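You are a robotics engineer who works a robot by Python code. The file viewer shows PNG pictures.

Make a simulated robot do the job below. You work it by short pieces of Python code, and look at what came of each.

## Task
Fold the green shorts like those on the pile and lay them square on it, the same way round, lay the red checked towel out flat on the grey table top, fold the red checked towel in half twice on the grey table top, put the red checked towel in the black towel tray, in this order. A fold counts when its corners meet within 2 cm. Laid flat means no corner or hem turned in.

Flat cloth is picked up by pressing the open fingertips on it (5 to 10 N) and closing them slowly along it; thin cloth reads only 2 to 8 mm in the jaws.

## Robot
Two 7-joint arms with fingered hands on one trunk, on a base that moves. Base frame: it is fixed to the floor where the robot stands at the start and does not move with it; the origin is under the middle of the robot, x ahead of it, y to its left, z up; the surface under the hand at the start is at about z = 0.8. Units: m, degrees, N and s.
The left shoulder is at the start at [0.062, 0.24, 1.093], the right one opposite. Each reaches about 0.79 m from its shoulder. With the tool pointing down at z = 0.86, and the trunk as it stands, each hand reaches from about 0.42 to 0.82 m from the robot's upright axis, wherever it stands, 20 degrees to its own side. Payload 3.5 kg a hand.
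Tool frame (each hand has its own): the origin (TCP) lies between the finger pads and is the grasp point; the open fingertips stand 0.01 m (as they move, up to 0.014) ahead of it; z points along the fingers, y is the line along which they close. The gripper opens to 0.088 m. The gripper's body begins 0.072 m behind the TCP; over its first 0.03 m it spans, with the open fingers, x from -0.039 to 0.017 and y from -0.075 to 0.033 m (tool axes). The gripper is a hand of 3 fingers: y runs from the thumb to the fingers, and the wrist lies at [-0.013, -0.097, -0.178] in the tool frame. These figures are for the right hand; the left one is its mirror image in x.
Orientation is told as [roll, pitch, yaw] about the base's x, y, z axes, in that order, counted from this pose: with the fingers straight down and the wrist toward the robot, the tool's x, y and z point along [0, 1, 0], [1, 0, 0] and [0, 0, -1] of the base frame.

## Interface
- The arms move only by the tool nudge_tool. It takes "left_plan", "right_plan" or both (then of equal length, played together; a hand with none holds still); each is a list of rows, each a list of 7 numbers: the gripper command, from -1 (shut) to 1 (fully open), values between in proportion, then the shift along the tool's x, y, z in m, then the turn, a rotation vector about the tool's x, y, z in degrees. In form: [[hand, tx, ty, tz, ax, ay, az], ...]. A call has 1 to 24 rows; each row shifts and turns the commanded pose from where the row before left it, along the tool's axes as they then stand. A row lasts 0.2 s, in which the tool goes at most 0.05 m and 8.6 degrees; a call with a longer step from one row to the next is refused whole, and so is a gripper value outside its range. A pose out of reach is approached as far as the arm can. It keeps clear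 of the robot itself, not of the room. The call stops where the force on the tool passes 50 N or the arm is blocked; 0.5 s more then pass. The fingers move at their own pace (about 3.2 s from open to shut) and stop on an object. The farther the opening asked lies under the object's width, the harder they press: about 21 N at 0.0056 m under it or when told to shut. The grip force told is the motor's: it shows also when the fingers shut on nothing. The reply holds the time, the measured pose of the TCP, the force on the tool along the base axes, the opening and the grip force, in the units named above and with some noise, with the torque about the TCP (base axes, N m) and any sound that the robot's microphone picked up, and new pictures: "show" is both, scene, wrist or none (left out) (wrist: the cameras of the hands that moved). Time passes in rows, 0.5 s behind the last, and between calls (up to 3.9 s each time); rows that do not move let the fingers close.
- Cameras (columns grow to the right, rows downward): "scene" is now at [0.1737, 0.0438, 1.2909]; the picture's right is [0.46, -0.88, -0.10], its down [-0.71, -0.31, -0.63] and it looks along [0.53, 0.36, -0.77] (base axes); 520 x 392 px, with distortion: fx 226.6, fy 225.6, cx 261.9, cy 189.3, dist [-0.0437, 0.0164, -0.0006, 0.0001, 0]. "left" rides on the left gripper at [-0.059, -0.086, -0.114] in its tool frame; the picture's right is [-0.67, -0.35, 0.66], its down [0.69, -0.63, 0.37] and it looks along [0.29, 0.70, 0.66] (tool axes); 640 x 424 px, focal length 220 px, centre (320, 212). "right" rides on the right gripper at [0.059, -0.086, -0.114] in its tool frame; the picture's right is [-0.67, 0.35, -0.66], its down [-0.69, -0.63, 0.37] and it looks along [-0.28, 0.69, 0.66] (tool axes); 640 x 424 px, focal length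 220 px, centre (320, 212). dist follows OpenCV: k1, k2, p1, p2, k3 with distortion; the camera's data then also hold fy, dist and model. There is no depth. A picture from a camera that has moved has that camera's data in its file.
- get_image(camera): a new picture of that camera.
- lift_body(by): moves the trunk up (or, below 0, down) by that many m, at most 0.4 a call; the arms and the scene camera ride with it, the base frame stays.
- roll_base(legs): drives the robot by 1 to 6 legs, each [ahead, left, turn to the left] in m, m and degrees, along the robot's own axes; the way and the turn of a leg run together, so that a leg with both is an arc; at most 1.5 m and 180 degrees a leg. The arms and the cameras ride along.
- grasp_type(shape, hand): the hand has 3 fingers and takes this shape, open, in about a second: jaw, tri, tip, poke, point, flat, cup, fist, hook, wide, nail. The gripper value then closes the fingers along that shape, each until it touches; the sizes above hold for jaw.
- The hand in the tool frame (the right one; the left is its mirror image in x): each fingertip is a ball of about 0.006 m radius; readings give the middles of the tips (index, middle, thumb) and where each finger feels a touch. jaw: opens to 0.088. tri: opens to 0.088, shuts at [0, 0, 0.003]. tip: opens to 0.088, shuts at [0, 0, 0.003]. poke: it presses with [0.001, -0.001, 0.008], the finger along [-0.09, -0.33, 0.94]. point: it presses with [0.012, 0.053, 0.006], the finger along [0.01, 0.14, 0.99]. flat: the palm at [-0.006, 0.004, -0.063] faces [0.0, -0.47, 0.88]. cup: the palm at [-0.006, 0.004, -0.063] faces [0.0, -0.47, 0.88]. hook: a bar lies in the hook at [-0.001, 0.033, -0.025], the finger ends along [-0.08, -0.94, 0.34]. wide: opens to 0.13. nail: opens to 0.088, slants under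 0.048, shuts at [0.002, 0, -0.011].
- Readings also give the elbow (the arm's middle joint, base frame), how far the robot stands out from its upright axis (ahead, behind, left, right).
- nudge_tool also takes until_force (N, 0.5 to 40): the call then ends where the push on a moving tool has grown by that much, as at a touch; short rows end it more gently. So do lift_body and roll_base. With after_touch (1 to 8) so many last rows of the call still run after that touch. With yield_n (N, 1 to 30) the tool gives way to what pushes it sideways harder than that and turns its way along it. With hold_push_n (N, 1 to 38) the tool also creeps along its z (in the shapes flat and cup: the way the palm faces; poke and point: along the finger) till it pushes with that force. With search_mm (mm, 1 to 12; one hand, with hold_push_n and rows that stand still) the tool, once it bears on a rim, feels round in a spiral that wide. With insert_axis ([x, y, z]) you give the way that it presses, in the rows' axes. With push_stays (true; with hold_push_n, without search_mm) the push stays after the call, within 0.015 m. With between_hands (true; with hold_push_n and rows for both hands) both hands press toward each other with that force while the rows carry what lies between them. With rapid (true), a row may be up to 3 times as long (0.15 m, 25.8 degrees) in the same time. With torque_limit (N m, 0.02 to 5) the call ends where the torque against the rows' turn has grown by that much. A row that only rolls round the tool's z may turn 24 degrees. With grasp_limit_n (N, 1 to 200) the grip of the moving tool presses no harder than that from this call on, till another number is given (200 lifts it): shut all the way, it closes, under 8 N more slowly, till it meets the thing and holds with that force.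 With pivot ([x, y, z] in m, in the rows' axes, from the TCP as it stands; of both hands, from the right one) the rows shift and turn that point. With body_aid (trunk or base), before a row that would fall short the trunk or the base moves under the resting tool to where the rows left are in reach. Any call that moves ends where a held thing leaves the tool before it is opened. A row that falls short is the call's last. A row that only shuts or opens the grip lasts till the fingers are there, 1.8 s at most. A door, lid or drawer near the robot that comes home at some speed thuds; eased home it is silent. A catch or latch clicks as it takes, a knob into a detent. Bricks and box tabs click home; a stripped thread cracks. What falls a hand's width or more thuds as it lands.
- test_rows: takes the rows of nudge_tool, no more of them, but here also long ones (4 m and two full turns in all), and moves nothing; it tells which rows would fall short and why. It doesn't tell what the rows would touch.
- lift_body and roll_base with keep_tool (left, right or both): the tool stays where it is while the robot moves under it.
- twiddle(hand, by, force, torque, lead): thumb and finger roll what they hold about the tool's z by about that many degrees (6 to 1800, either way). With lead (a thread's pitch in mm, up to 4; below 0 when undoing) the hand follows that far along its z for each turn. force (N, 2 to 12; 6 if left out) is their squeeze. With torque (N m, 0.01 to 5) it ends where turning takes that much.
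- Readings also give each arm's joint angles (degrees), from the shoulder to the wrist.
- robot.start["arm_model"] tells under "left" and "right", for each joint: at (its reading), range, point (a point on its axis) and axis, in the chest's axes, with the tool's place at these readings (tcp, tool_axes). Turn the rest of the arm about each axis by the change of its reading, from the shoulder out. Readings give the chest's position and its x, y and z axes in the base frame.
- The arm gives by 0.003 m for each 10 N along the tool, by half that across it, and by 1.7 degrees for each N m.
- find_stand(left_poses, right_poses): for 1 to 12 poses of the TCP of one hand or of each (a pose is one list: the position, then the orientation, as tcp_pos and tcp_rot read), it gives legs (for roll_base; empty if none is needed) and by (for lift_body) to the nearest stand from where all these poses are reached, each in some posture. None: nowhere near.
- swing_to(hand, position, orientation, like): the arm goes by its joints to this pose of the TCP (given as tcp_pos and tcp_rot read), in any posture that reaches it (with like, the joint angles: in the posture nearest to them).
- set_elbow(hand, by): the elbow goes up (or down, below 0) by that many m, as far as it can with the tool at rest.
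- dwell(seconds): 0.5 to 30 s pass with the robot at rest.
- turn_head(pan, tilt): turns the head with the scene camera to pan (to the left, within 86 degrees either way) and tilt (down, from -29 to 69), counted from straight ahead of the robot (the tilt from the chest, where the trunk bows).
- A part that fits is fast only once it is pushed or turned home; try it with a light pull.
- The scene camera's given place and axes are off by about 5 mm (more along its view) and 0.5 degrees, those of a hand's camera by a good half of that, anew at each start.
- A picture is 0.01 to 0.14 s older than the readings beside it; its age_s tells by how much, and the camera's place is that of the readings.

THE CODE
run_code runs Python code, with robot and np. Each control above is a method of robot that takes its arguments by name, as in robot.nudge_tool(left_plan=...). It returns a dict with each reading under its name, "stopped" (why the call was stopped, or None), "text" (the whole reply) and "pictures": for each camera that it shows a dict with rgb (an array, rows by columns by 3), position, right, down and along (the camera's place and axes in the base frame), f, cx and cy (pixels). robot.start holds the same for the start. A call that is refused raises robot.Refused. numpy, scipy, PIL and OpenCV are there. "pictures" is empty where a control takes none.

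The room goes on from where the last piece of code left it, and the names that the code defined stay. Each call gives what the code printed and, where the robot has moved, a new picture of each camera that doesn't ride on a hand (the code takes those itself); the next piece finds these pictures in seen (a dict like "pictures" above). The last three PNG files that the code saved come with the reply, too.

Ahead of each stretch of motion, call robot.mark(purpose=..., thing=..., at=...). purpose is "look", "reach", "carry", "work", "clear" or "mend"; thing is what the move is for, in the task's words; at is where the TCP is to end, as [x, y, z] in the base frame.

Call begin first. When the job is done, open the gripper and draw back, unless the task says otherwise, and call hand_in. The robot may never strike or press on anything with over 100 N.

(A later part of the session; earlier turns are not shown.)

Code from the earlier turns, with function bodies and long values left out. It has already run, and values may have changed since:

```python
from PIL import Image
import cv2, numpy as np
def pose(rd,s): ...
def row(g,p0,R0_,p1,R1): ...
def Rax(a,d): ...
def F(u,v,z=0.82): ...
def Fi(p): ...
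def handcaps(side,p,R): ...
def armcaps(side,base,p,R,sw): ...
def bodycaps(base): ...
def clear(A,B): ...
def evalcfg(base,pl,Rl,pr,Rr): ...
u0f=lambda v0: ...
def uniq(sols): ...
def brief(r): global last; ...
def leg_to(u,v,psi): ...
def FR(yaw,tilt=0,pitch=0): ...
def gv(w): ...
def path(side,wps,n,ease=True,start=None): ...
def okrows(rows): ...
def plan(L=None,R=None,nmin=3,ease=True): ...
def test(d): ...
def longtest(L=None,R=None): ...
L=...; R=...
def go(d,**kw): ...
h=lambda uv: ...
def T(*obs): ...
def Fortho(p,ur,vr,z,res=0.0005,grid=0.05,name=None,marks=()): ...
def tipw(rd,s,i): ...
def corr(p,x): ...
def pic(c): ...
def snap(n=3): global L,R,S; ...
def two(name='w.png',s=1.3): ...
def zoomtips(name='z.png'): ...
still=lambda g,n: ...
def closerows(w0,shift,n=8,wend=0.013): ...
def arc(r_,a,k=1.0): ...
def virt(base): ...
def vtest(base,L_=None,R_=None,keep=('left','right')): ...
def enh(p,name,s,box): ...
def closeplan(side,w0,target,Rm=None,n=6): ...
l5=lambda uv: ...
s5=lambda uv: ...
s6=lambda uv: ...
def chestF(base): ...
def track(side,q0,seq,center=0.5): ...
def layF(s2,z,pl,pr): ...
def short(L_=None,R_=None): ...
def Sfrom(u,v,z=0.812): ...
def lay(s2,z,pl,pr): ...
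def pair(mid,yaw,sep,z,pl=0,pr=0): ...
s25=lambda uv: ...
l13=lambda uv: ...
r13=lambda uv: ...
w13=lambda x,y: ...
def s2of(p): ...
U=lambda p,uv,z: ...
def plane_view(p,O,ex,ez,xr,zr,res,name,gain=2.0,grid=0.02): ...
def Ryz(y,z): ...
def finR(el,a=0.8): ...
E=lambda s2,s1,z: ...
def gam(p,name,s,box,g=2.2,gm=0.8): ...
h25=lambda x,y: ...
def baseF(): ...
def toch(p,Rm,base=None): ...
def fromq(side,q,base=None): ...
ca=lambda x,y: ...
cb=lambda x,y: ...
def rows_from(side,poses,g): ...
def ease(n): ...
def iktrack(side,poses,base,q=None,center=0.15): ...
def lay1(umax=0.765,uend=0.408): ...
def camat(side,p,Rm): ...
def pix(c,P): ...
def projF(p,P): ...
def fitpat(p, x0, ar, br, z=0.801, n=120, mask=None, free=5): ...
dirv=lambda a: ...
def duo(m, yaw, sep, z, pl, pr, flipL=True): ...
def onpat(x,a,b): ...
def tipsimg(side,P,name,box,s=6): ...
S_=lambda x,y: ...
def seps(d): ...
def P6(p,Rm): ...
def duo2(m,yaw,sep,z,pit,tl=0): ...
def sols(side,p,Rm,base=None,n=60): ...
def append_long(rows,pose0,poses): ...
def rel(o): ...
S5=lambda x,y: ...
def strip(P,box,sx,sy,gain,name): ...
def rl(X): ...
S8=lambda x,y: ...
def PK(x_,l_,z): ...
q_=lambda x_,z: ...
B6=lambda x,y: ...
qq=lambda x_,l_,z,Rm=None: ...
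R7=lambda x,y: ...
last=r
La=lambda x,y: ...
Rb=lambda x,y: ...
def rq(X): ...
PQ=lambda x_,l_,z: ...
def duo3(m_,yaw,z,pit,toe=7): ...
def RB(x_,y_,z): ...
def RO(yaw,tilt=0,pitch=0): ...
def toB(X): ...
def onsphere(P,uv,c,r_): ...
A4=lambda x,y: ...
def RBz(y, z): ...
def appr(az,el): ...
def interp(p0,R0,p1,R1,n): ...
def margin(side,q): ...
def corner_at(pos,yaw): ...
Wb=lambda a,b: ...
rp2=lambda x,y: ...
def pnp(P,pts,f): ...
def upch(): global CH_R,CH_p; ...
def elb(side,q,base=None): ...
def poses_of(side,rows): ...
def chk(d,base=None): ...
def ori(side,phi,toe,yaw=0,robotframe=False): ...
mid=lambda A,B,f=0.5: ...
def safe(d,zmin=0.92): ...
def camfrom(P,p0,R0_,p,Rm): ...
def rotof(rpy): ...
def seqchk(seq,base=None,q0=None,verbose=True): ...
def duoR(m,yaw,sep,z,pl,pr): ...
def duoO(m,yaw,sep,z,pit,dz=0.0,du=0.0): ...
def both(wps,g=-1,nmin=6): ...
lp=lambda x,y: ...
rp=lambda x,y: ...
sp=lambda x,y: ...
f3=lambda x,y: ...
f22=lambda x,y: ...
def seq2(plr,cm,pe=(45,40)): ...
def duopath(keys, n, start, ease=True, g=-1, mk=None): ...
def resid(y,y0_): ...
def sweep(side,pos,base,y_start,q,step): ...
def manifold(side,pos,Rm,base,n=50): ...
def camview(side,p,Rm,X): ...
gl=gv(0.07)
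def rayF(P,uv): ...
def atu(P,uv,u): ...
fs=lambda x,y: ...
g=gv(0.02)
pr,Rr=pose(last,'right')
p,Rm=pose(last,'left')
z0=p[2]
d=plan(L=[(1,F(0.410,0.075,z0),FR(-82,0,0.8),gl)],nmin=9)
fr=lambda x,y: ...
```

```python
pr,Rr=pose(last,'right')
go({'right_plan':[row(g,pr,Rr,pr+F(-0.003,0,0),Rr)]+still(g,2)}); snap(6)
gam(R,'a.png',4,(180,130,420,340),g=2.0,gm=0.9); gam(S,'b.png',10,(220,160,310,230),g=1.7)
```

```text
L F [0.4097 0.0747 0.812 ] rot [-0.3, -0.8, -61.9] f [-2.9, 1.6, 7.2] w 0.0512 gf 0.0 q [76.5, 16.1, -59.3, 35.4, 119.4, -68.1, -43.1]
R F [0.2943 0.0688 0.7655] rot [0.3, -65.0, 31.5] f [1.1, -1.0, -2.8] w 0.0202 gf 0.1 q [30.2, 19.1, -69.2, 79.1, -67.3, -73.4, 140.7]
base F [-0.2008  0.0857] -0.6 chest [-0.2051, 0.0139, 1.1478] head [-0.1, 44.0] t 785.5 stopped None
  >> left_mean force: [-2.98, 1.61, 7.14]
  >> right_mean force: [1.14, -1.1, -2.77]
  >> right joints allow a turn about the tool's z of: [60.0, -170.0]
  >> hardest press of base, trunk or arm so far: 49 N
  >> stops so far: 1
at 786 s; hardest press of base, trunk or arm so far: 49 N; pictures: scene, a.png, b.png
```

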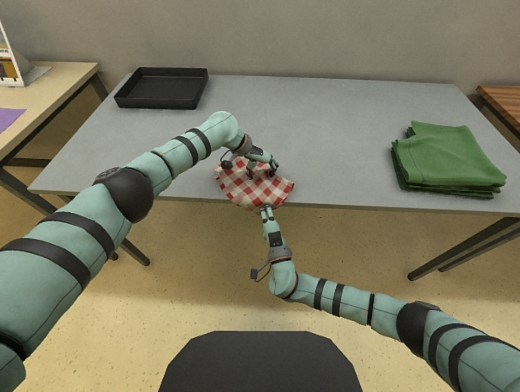

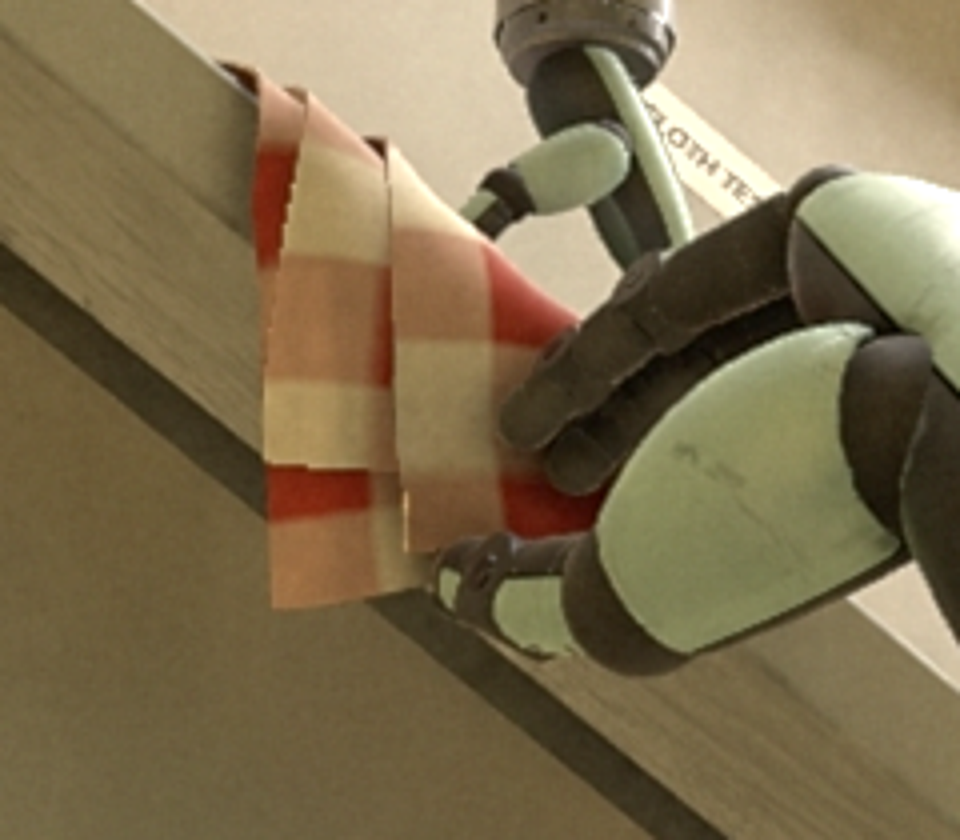

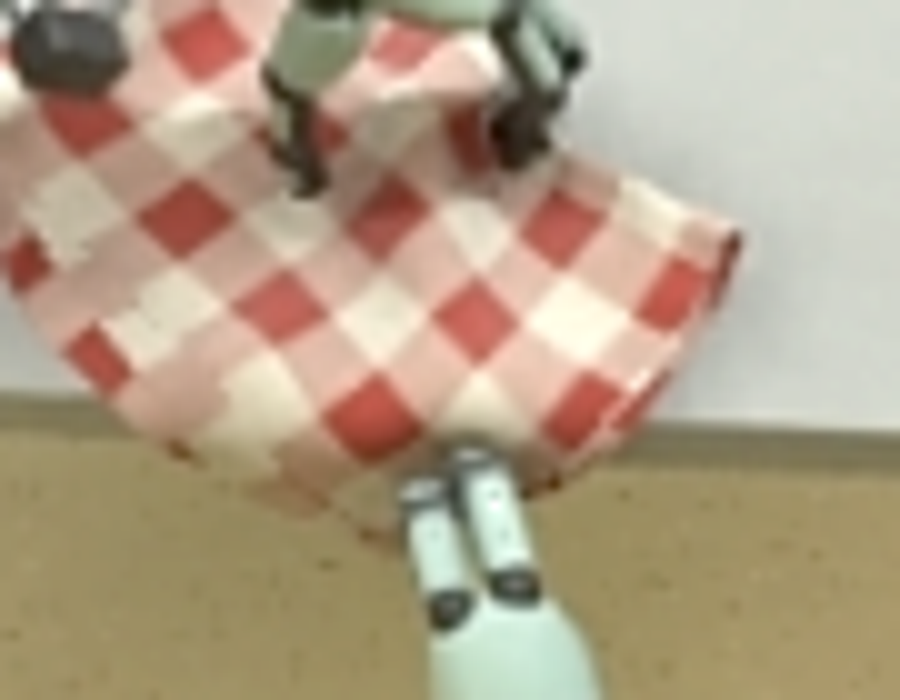

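```python
p,Rm=pose(last,'left'); z0=p[2]
d=plan(L=[(1,F(0.432,0.082,z0),FR(-70,0,0.8),gl)],nmin=6)
if safe(d,0.9):
    go(d,hold_push_n=5); snap(6)
    gam(R,'a.png',4,(180,130,420,340),g=2.0,gm=0.9); gam(S,'b.png',8,(205,140,315,230),g=1.7)
```

```text
left 6 ikerr 0.0 margin 30.0 elbow z over table 9 min 1.045 end q [75, 14, -51, 32, 106, -64, -35]
SAFE
L F [0.4324 0.0821 0.8122] rot [-0.3, -0.8, -50.2] f [-2.6, 1.5, 7.2] w 0.0512 gf 0.5 q [76.9, 16.8, -60.9, 35.0, 114.5, -60.5, -34.5]
R F [0.2943 0.0689 0.7656] rot [0.3, -65.0, 31.5] f [1.1, -1.1, -2.8] w 0.0198 gf 0.1 q [30.2, 19.1, -69.2, 79.2, -67.3, -73.4, 140.7]
base F [-0.2008  0.0857] -0.6 chest [-0.2048, 0.014, 1.1478] head [-0.1, 44.0] t 787.2 stopped None
  >> left joints allow a turn about the tool's z of: [0.0, -110.0]
  >> hardest press of base, trunk or arm so far: 49 N
  >> stops so far: 1
at 787 s; hardest press of base, trunk or arm so far: 49 N; pictures: scene, a.png, b.png
```

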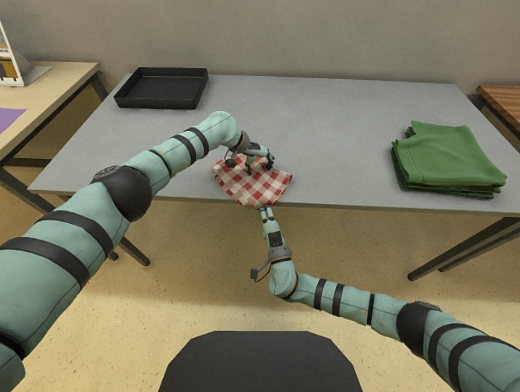

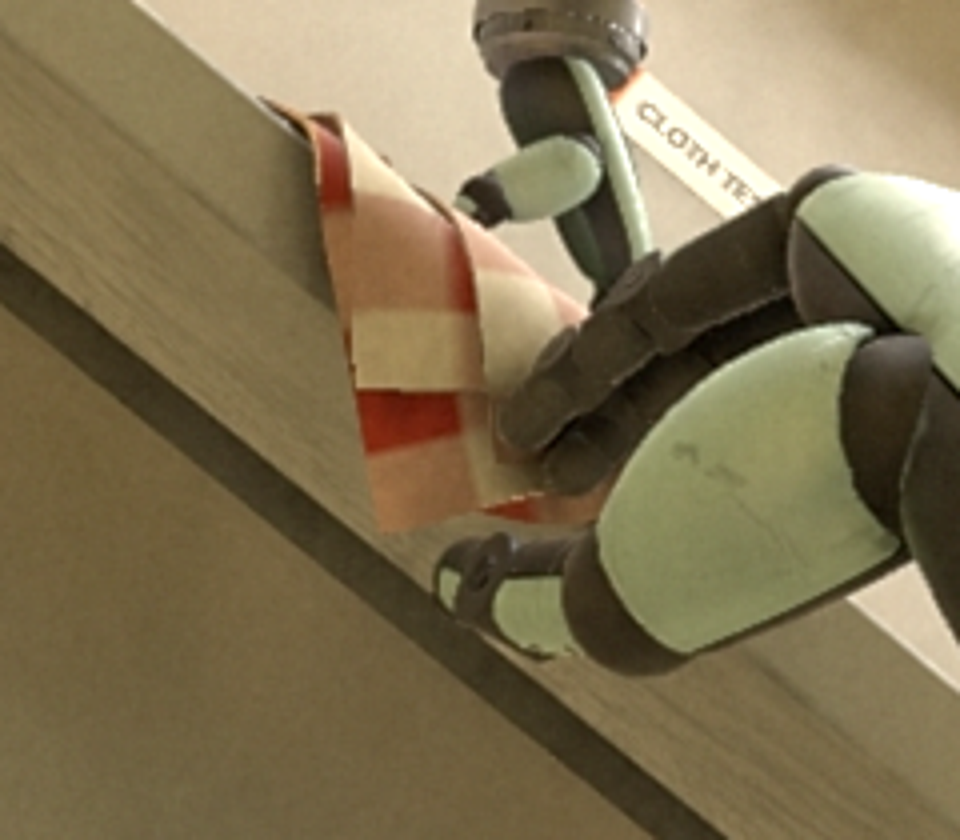

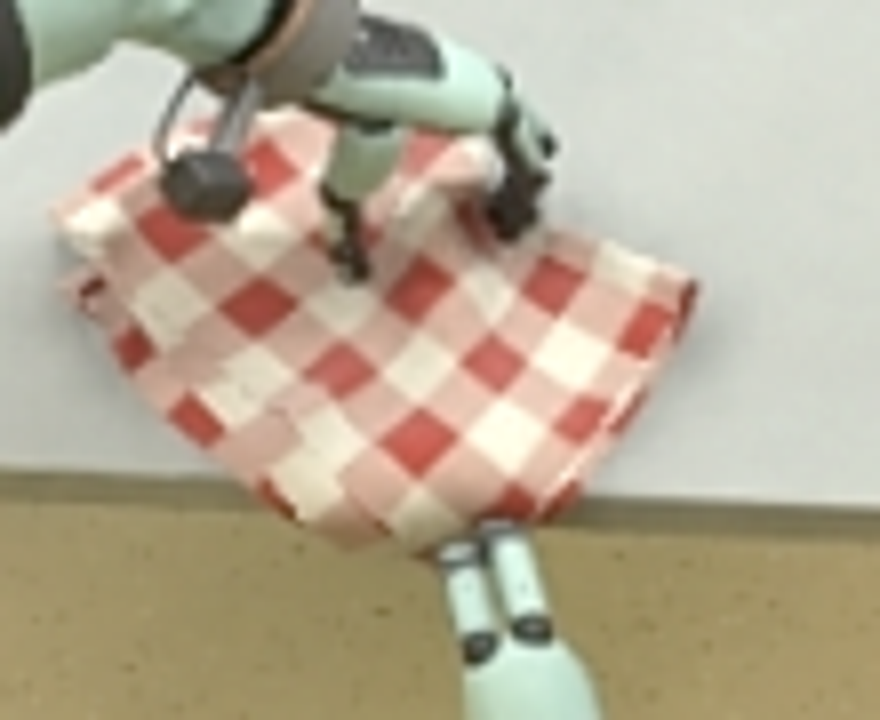

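```python
p,Rm=pose(last,'left'); z0=p[2]
d=plan(L=[(1,F(0.452,0.092,z0),FR(-55,0,0.8),gl)],nmin=6)
if safe(d,0.9):
    go(d,hold_push_n=5); snap(6)
    gam(R,'a.png',6,(230,160,390,300),g=2.0,gm=0.9); gam(S,'b.png',8,(205,135,315,225),g=1.7)
```

```text
left 6 ikerr 0.0 margin 30.0 elbow z over table 9 min 1.046 end q [75, 17, -58, 36, 99, -54, -18]
SAFE
L F [0.4521 0.0919 0.8121] rot [0.3, -0.7, -35.0] f [-2.6, 0.8, 4.0] w 0.0512 gf 0.7 q [77.4, 19.7, -66.7, 40.4, 104.2, -50.2, -15.2]
R F [0.2945 0.0689 0.7654] rot [0.3, -65.0, 31.5] f [1.2, -1.1, -2.8] w 0.0198 gf 0.1 q [30.2, 19.1, -69.2, 79.2, -67.3, -73.4, 140.7]
base F [-0.2008  0.0857] -0.6 chest [-0.2045, 0.0141, 1.1478] head [-0.1, 44.0] t 789.0 stopped None
  >> left joints allow a turn about the tool's z of: [10.0, -10.0]
  >> hardest press of base, trunk or arm so far: 49 N
  >> stops so far: 1
at 789 s; hardest press of base, trunk or arm so far: 49 N; pictures: scene, a.png, b.png
```

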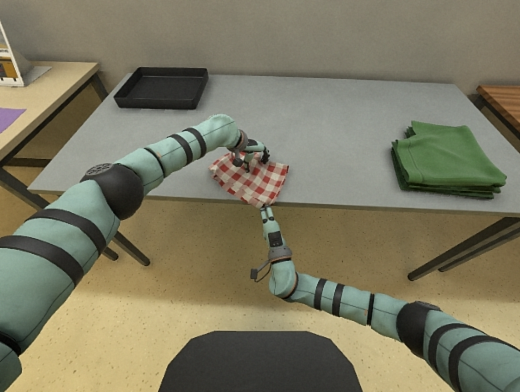

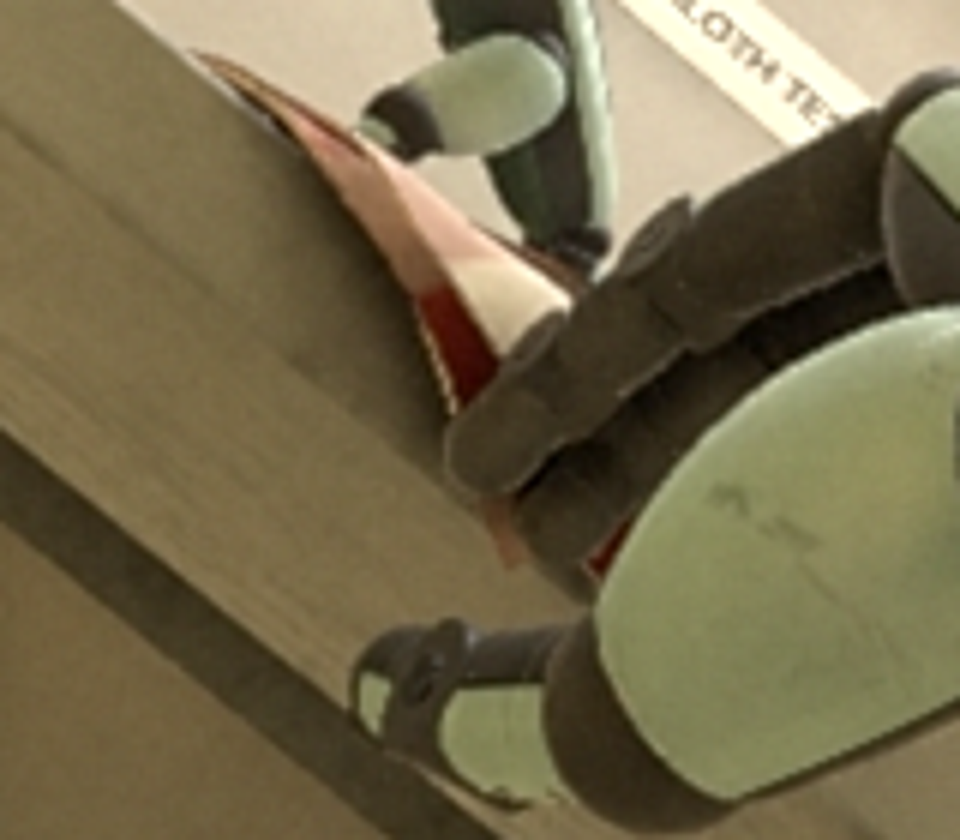

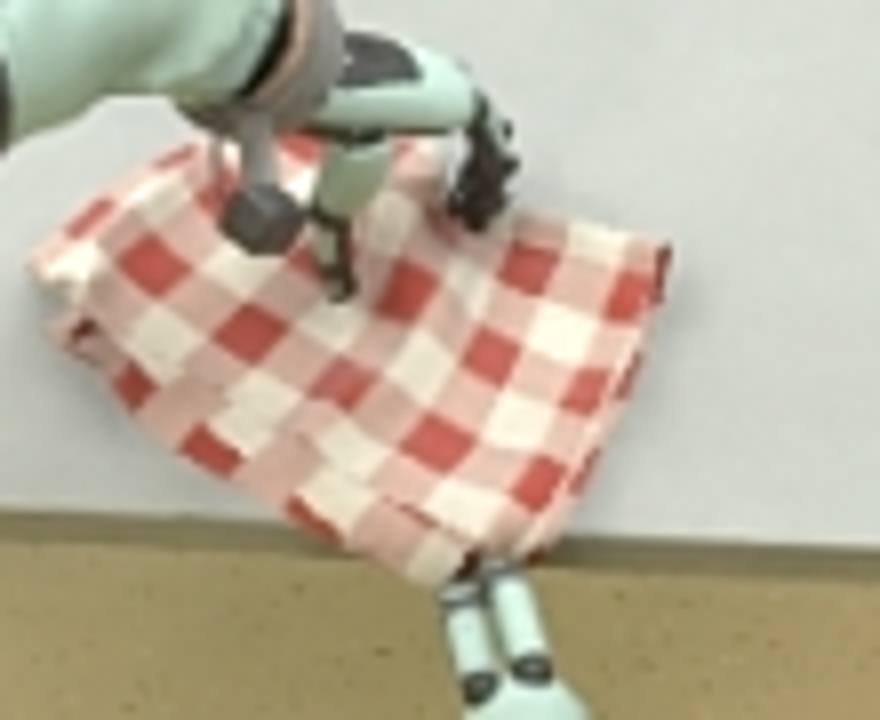

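```python
pr,Rr=pose(last,'right')
d=plan(R=[(0.35,F(0.262,0.055,0.772),FR(14,0,63),g),(1,F(0.27,-0.06,0.86),FR(18,0,45),gv(0.04))],nmin=8)
if safe(d,0.9):
    go(d); snap(5); gam(R,'a.png',4,(100,90,380,330),g=1.7,gm=0.9)
    p,Rm=pose(last,'left'); z0=p[2]
    d=plan(L=[(1,F(0.468,0.098,z0),FR(-37,0,0.8),gv(0.074))],nmin=7)
    if safe(d,0.9):
        go(d,hold_push_n=5); snap(6)
        gam(R,'b.png',4,(100,90,380,330),g=1.7,gm=0.9); Fortho(S,(0.24,0.60),(-0.10,0.30),0.805,res=0.0005,name='c.png',grid=0.02)
```

```text
right 8 ikerr 0.0 margin 20.0 elbow z over table 9 min 0.871 end q [24, 53, -53, 124, -26, -53, 102]
SAFE
L F [0.452  0.0915 0.8121] rot [0.4, -0.7, -35.1] f [-2.8, 1.7, 4.2] w 0.0512 gf 1.0 q [77.4, 19.9, -66.8, 40.7, 104.1, -50.2, -15.0]
R F [ 0.2699 -0.0602  0.86  ] rot [-0.4, -45.2, 38.0] f [0.2, -0.1, -1.3] w 0.0386 gf 0.1 q [31.2, 57.6, -62.2, 125.1, -25.9, -60.7, 111.3]
base F [-0.2008  0.0857] -0.6 chest [-0.2041, 0.0134, 1.1473] head [-0.1, 44.0] t 791.5 stopped None
  >> right joints allow a turn about the tool's z of: [100.0, -280.0]
  >> hardest press of base, trunk or arm so far: 49 N
  >> stops so far: 1
left 7 ikerr 0.0 margin 36.0 elbow z over table 9 min 1.054 end q [78, 19, -68, 41, 87, -46, 12]
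SAFE
L F [0.4679 0.0983 0.811 ] rot [-0.2, -0.6, -17.3] f [-2.0, 2.7, 0.8] w 0.0746 gf 0.1 q [79.6, 20.9, -74.6, 43.6, 90.5, -43.9, 14.3]
R F [ 0.2698 -0.0596  0.8596] rot [-0.4, -45.2, 38.0] f [0.7, 0.0, -1.3] w 0.0386 gf 0.1 q [31.2, 57.5, -62.2, 125.0, -26.0, -60.7, 111.3]
base F [-0.2008  0.0857] -0.6 chest [-0.2039, 0.0136, 1.1473] head [-0.1, 44.0] t 793.4 stopped None
  >> left joints allow a turn about the tool's z of: [0.0, 0.0]
  >> hardest press of base, trunk or arm so far: 49 N
  >> stops so far: 1
at 794 s; hardest press of base, trunk or arm so far: 49 N; pictures: scene, a.png, b.png, c.png
```

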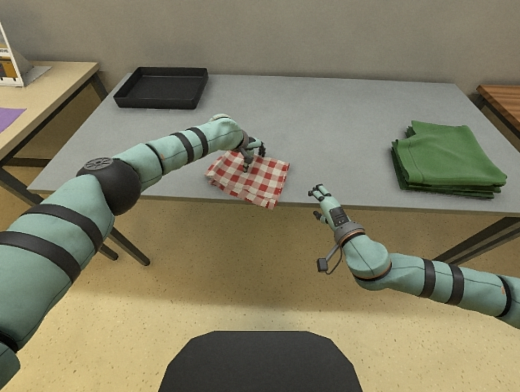

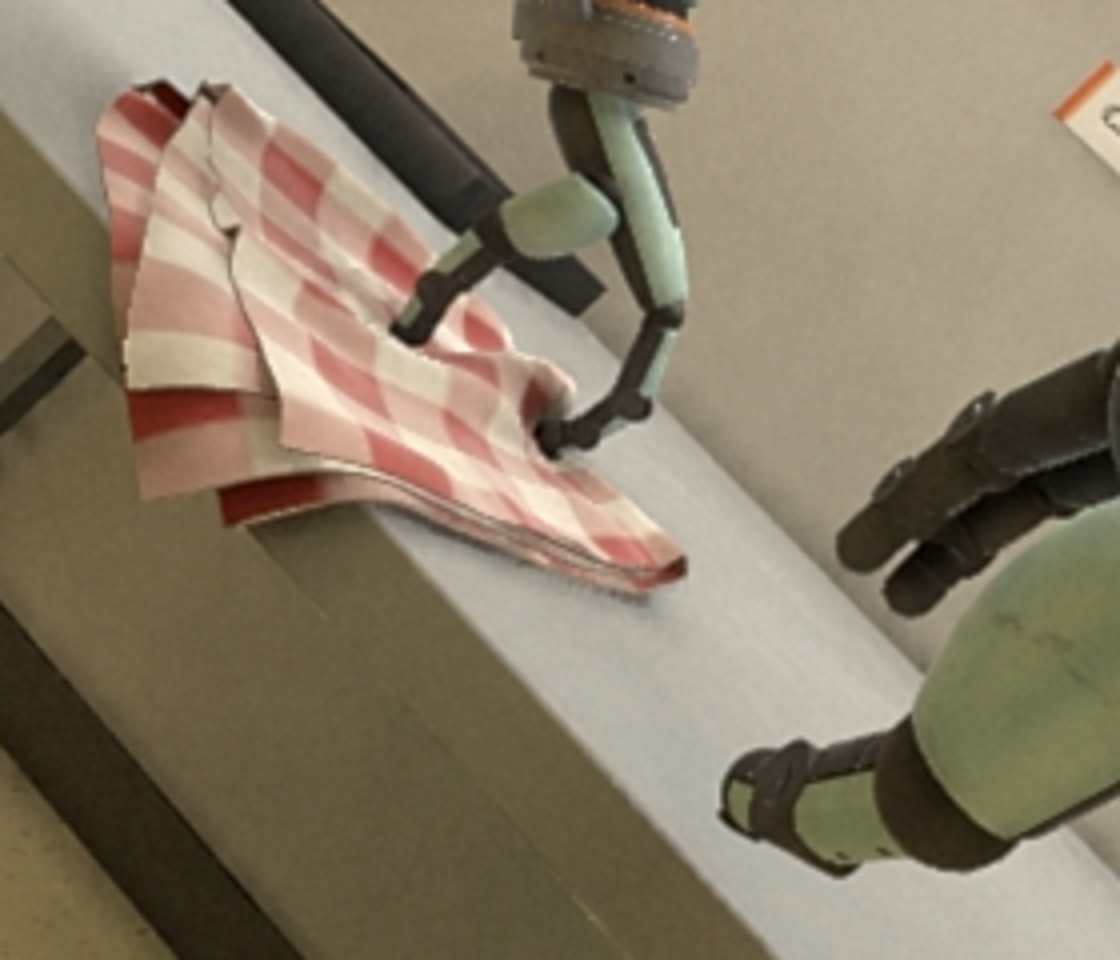

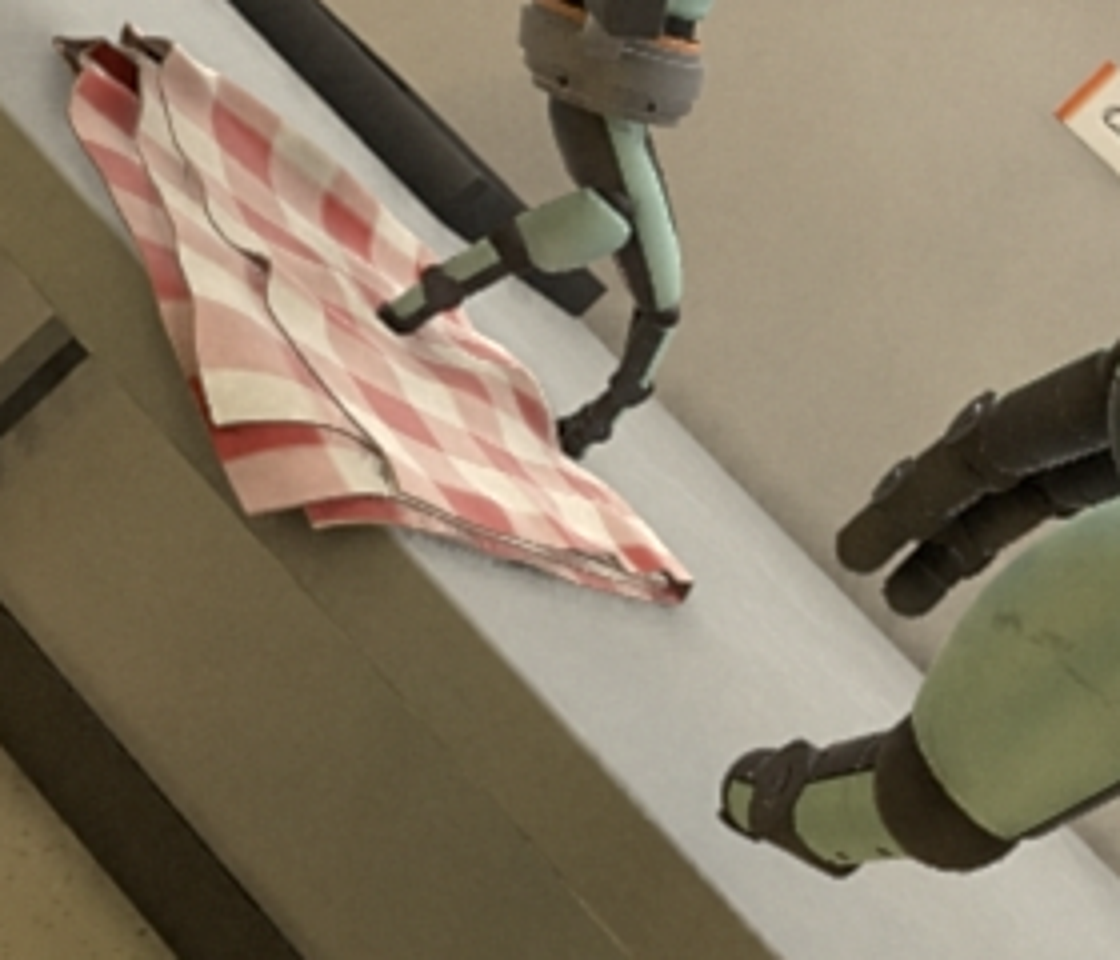

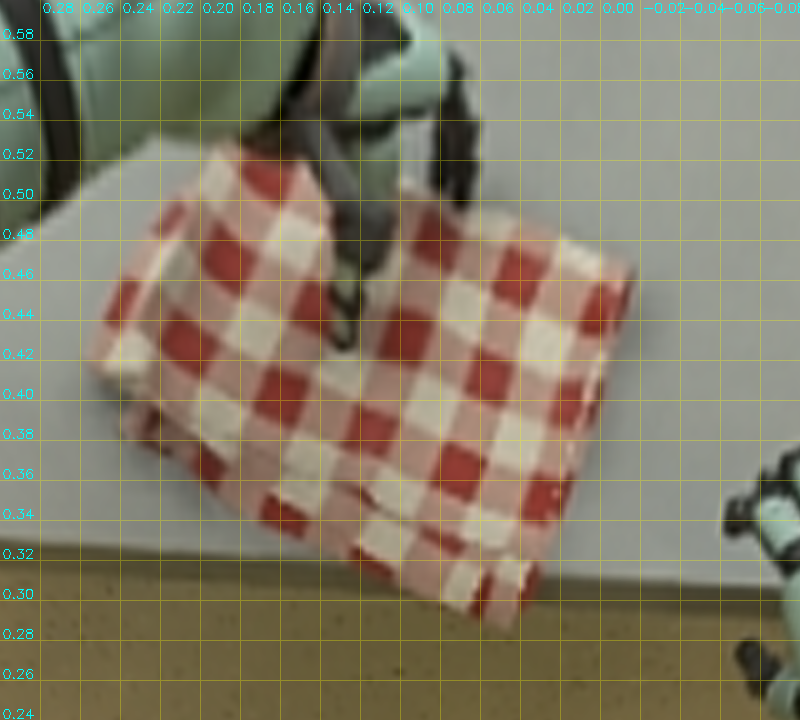

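```python
snap(8)
# left hand as seen by the right camera: put into the left tool frame (plane x=0)
pl,Rl=pose(last,'left')
def totool(P,uv,p,Rm,x=0.0):
    d_=P['along']+P['right']*(uv[0]-P['cx'])/P['f']+P['down']*(uv[1]-P['cy'])/P['f']; o=Rm.T@(P['position']-p); dd=Rm.T@d_
    return o+dd*(x-o[0])/dd[0]
ys=np.arange(-0.11,0.09,0.00025); zs=np.arange(-0.13,0.03,0.00025)
Y,Z=np.meshgrid(ys,zs); X=pl+(Rl@np.stack([0*Y.ravel(),Y.ravel(),Z.ravel()])).T
v=X-R['position']; uu=R['cx']+R['f']*(v@R['right'])/(v@R['along']); vv=R['cy']+R['f']*(v@R['down'])/(v@R['along'])
im=cv2.remap(R['rgb'].astype(np.float32),uu.reshape(Y.shape).astype(np.float32),vv.reshape(Y.shape).astype(np.float32),cv2.INTER_CUBIC)
im=np.clip(255*(np.clip(im,0,255)/255)**0.7,0,255).astype(np.uint8).copy()
for y in np.arange(-0.10,0.09,0.02): c=int((y-ys[0])/0.00025); cv2.line(im,(c,0),(c,im.shape[0]),(255,255,0),1); cv2.putText(im,'%.2f'%y,(c+2,12),0,0.4,(0,255,255),1)
for z in np.arange(-0.12,0.03,0.02): c=int((z-zs[0])/0.00025); cv2.line(im,(0,c),(im.shape[1],c),(255,255,0),1); cv2.putText(im,'%.2f'%z,(2,c-2),0,0.4,(0,255,255),1)
Image.fromarray(im).save('a.png'); print(Rl.T@(R['position']-pl), last['left_fingertips'])
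gam(L,'b.png',1.5,(0,0,640,424),g=1.6,gm=1.0); gam(S,'c.png',10,(195,140,305,220),g=1.7)
```

```text
[-0.3311 -0.1946 -0.0703] [[-0.0051, 0.0433, 0.0032], [0.0084, 0.0429, 0.0036], [-0.0002, -0.0453, 0.0017]]
at 794 s; hardest press of base, trunk or arm so far: 49 N; pictures: a.png, b.png, c.png
```

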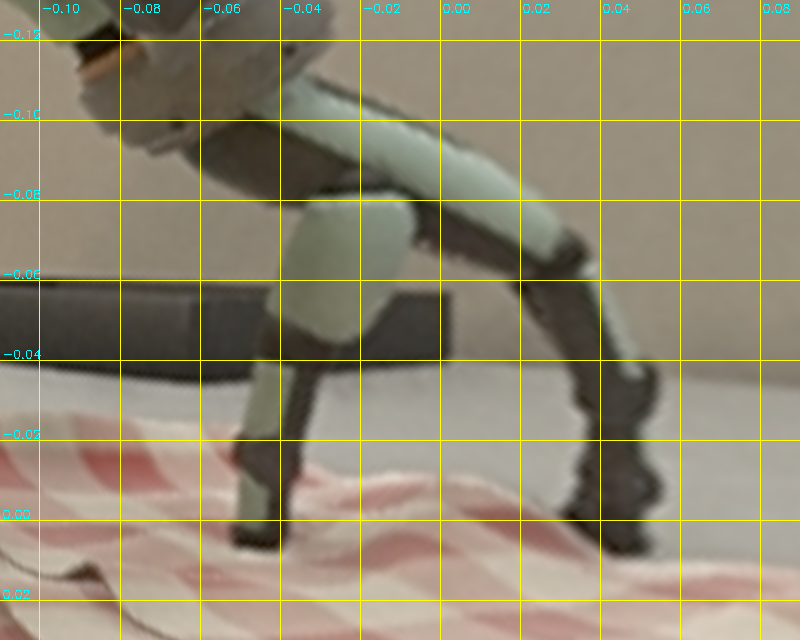

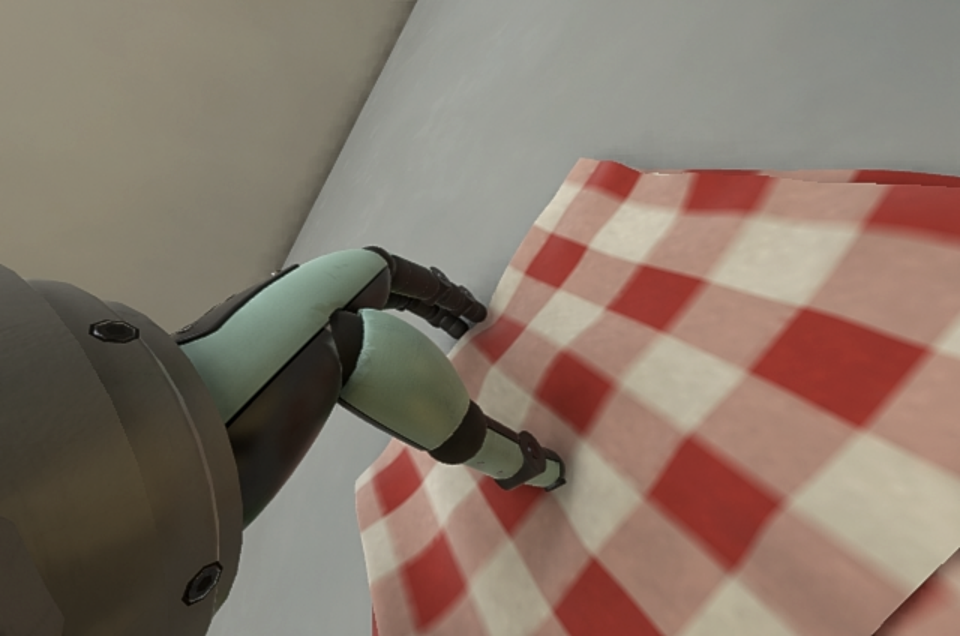

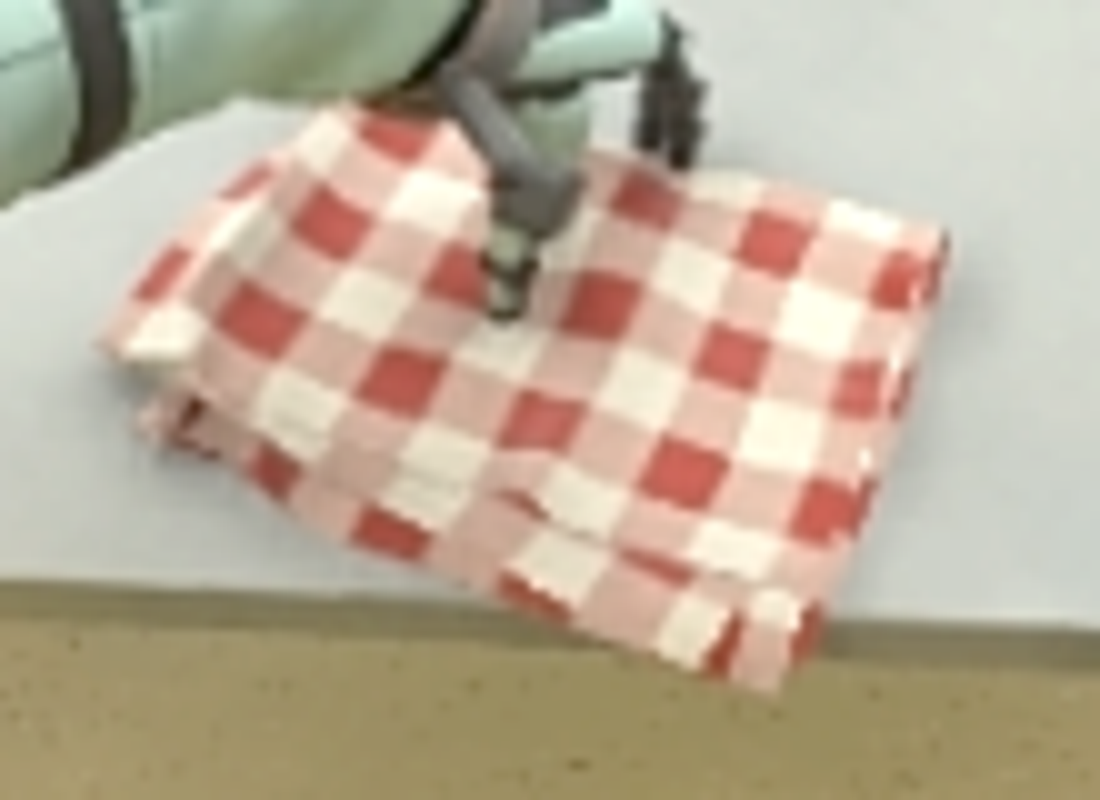

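```python
pl,Rl=pose(last,'left'); gl=gv(0.062)
d=plan(L=[(0.3,pl+[0,0,0.018],Rl,gv(0.074)),(0.7,F(0.43,0.118,0.835),FR(-45,0,0.8),gl),(1,F(0.422,0.122,0.8155),FR(-46,0,0.8),gl)],nmin=7)
if safe(d,0.9):
    robot.mark(purpose='mend',thing='red checked towel',at=F(0.416,0.128,0.811).tolist())
    go(d)
    if not last['stopped']:
        r=robot.nudge_tool(left_plan=still(gl,5),hold_push_n=5); brief(r)
        z0=pose(last,'left')[0][2]
        d=plan(L=[(1,F(0.416,0.128,z0),FR(-22,0,0.8),gl)],nmin=7)
        if safe(d,0.9):
            go(d,hold_push_n=5); snap(6)
            gam(R,'b.png',4,(100,90,380,330),g=1.7,gm=0.9); Fortho(S,(0.24,0.60),(-0.10,0.30),0.805,res=0.0005,name='c.png',grid=0.02)
```

```text
left 7 ikerr 0.0 margin 40.0 elbow z over table 9 min 1.055 end q [73, 32, -70, 63, 87, -47, 13]
SAFE
L F [0.4219 0.122  0.8134] rot [0.1, -1.2, -25.8] f [0.8, 3.1, -0.4] w 0.0624 gf 0.1 q [75.4, 33.7, -74.9, 66.3, 86.6, -43.7, 16.0]
R F [ 0.2704 -0.0593  0.8595] rot [-0.4, -45.1, 38.0] f [0.4, -0.5, -1.3] w 0.0386 gf 0.0 q [31.2, 57.5, -62.2, 125.1, -26.0, -60.8, 111.3]
base F [-0.2008  0.0857] -0.6 chest [-0.2031, 0.0142, 1.1472] head [-0.1, 44.0] t 795.8 stopped None
  >> left joints allow a turn about the tool's z of: [40.0, -110.0]
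  >> hardest press of base, trunk or arm so far: 49 N
  >> stops so far: 1
L F [0.4223 0.1218 0.812 ] rot [0.1, -1.0, -25.7] f [0.9, 2.0, 5.0] w 0.0626 gf 0.0 q [75.4, 33.2, -74.8, 65.4, 87.0, -43.9, 15.5]
R F [ 0.2699 -0.0594  0.8595] rot [-0.4, -45.2, 38.0] f [0.5, -0.4, -1.3] w 0.0386 gf 0.2 q [31.2, 57.4, -62.2, 125.0, -26.0, -60.7, 111.3]
base F [-0.2008  0.0857] -0.6 chest [-0.2041, 0.0137, 1.1473] head [-0.1, 44.0] t 797.0 stopped None
  >> left_mean force: [0.93, 2.78, 3.85]
  >> right_mean force: [0.39, -0.48, -1.32]
  >> left joints allow a turn about the tool's z of: [40.0, -110.0]
  >> hardest press of base, trunk or arm so far: 49 N
  >> stops so far: 1
left 7 ikerr 0.0 margin 56.0 elbow z over table 9 min 1.059 end q [74, 33, -74, 73, 63, -56, 62]
SAFE
L F [0.4163 0.1282 0.8118] rot [0.0, -0.8, -2.5] f [2.2, 2.6, 6.6] w 0.0618 gf 0.2 q [74.9, 34.0, -76.0, 74.5, 62.9, -55.1, 63.0]
R F [ 0.2698 -0.0595  0.8596] rot [-0.4, -45.2, 38.0] f [0.4, -0.4, -1.4] w 0.0386 gf 0.0 q [31.2, 57.5, -62.2, 125.0, -26.0, -60.7, 111.3]
base F [-0.2008  0.0857] -0.6 chest [-0.2042, 0.0136, 1.1473] head [-0.1, 44.0] t 798.8 stopped None
  >> left joints allow a turn about the tool's z of: [70.0, -90.0]
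  >> hardest press of base, trunk or arm so far: 49 N
  >> stops so far: 1
at 799 s; hardest press of base, trunk or arm so far: 49 N; pictures: scene, b.png, c.png
```

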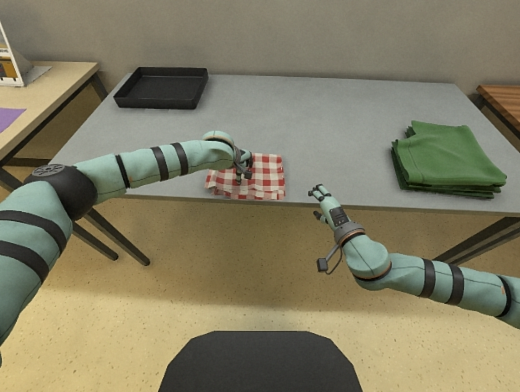

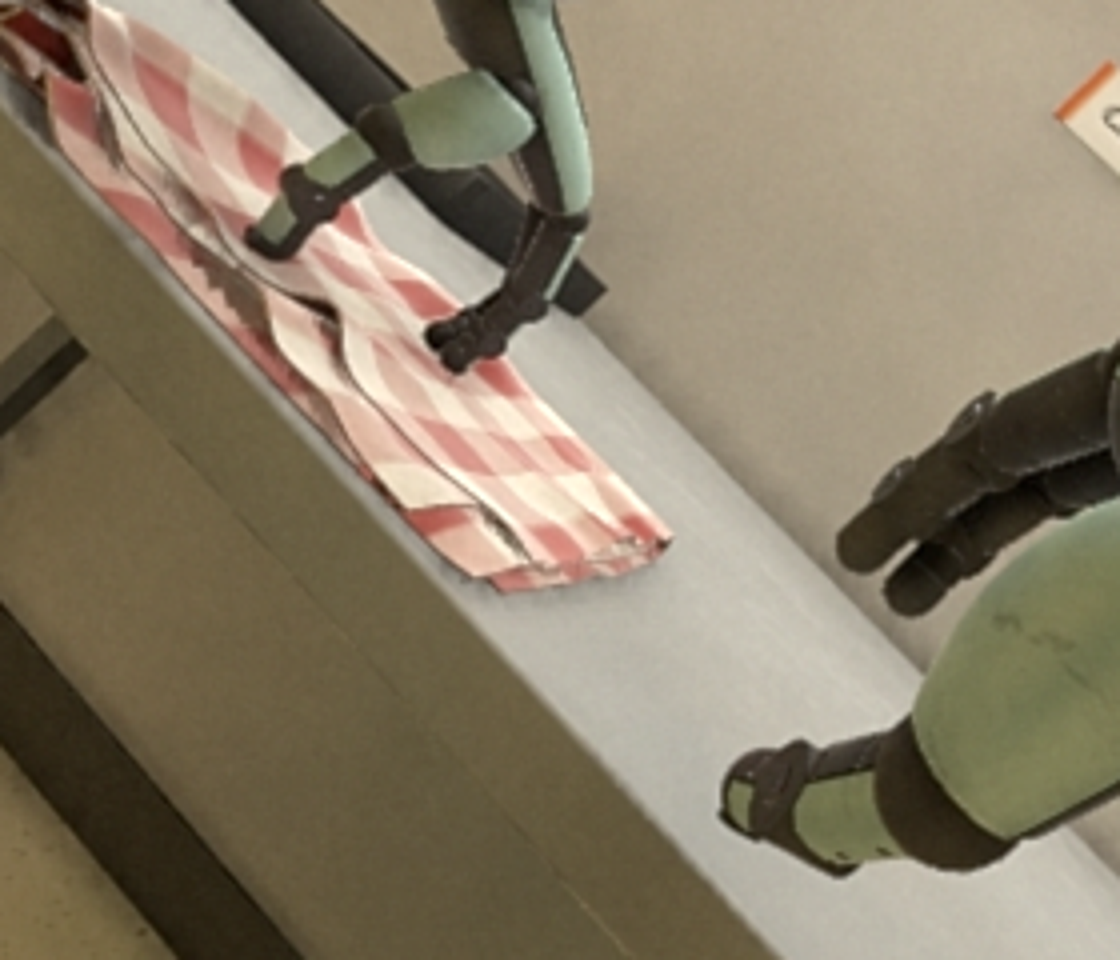

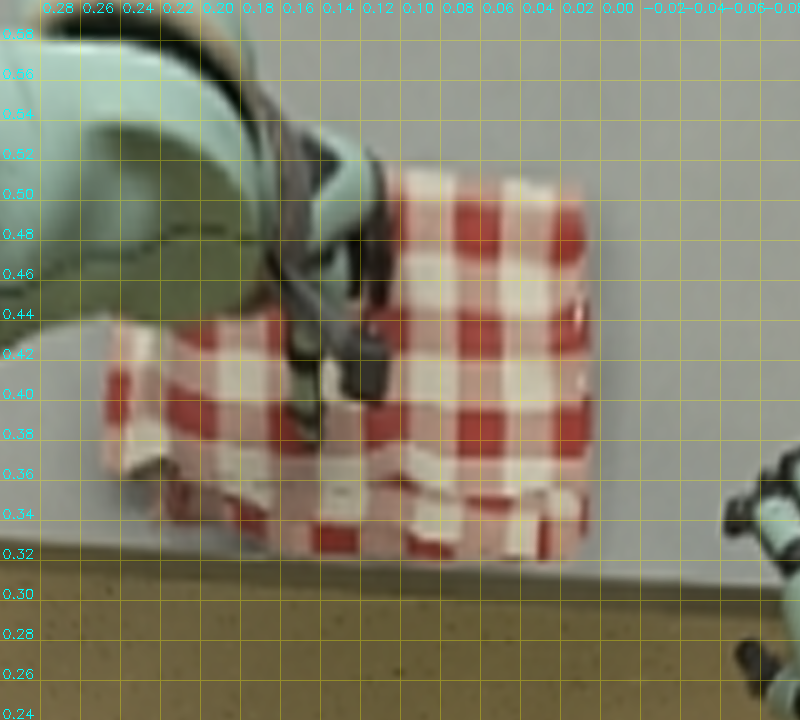

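```python
def thumbpose(u,v,z,Rm,w): return F(u,v,z)-Rm@np.array([0,-(w/2+0.0068),0.003]),Rm
g=gv(0.026); Rr=FR(2,0,78)
P1=thumbpose(0.3065,0.016,0.7905,Rr,0.026)
print(Fi(P1[0]))
d=plan(R=[(0.7,P1[0]+F(-0.022,-0.008,0.002),FR(3,0,75),g),(1,*P1,g)],nmin=9)
if safe(d,0.9):
    robot.mark(purpose='mend',thing='red checked towel',at=P1[0].tolist())
    go(d); snap(6); tipsimg('right',R,'a.png',(200,150,440,360),4); gam(S,'b.png',12,(240,165,320,230),g=1.7)
    p,Rm=pose(last,'right')
    for t in last['right_fingertips']: print(Fi(p+Rm@np.array(t)).round(4))
```

```text
[0.3077 0.016  0.8105]
right 9 ikerr 0.0 margin 23.0 elbow z over table 9 min 0.864 end q [25, 17, -58, 77, -81, -80, 146]
SAFE
L F [0.4159 0.1285 0.8117] rot [-0.1, -0.9, -2.4] f [2.5, 2.4, 5.2] w 0.0592 gf 0.1 q [74.8, 34.2, -75.9, 74.9, 62.6, -55.2, 63.4]
R F [0.3075 0.016  0.8116] rot [-0.8, -78.1, 22.9] f [2.3, -1.2, -2.8] w 0.0276 gf 0.0 q [27.7, 20.1, -63.1, 79.2, -74.1, -85.0, 146.5]
base F [-0.2008  0.0857] -0.6 chest [-0.2042, 0.0145, 1.1471] head [-0.1, 44.0] t 801.7 stopped None
  >> right joints allow a turn about the tool's z of: [40.0, -230.0]
  >> hardest press of base, trunk or arm so far: 49 N
  >> stops so far: 1
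[0.3143 0.0213 0.8294]
[0.3143 0.0069 0.8301]
[0.3054 0.0156 0.7928]
at 802 s; hardest press of base, trunk or arm so far: 49 N; pictures: scene, a.png, b.png
```

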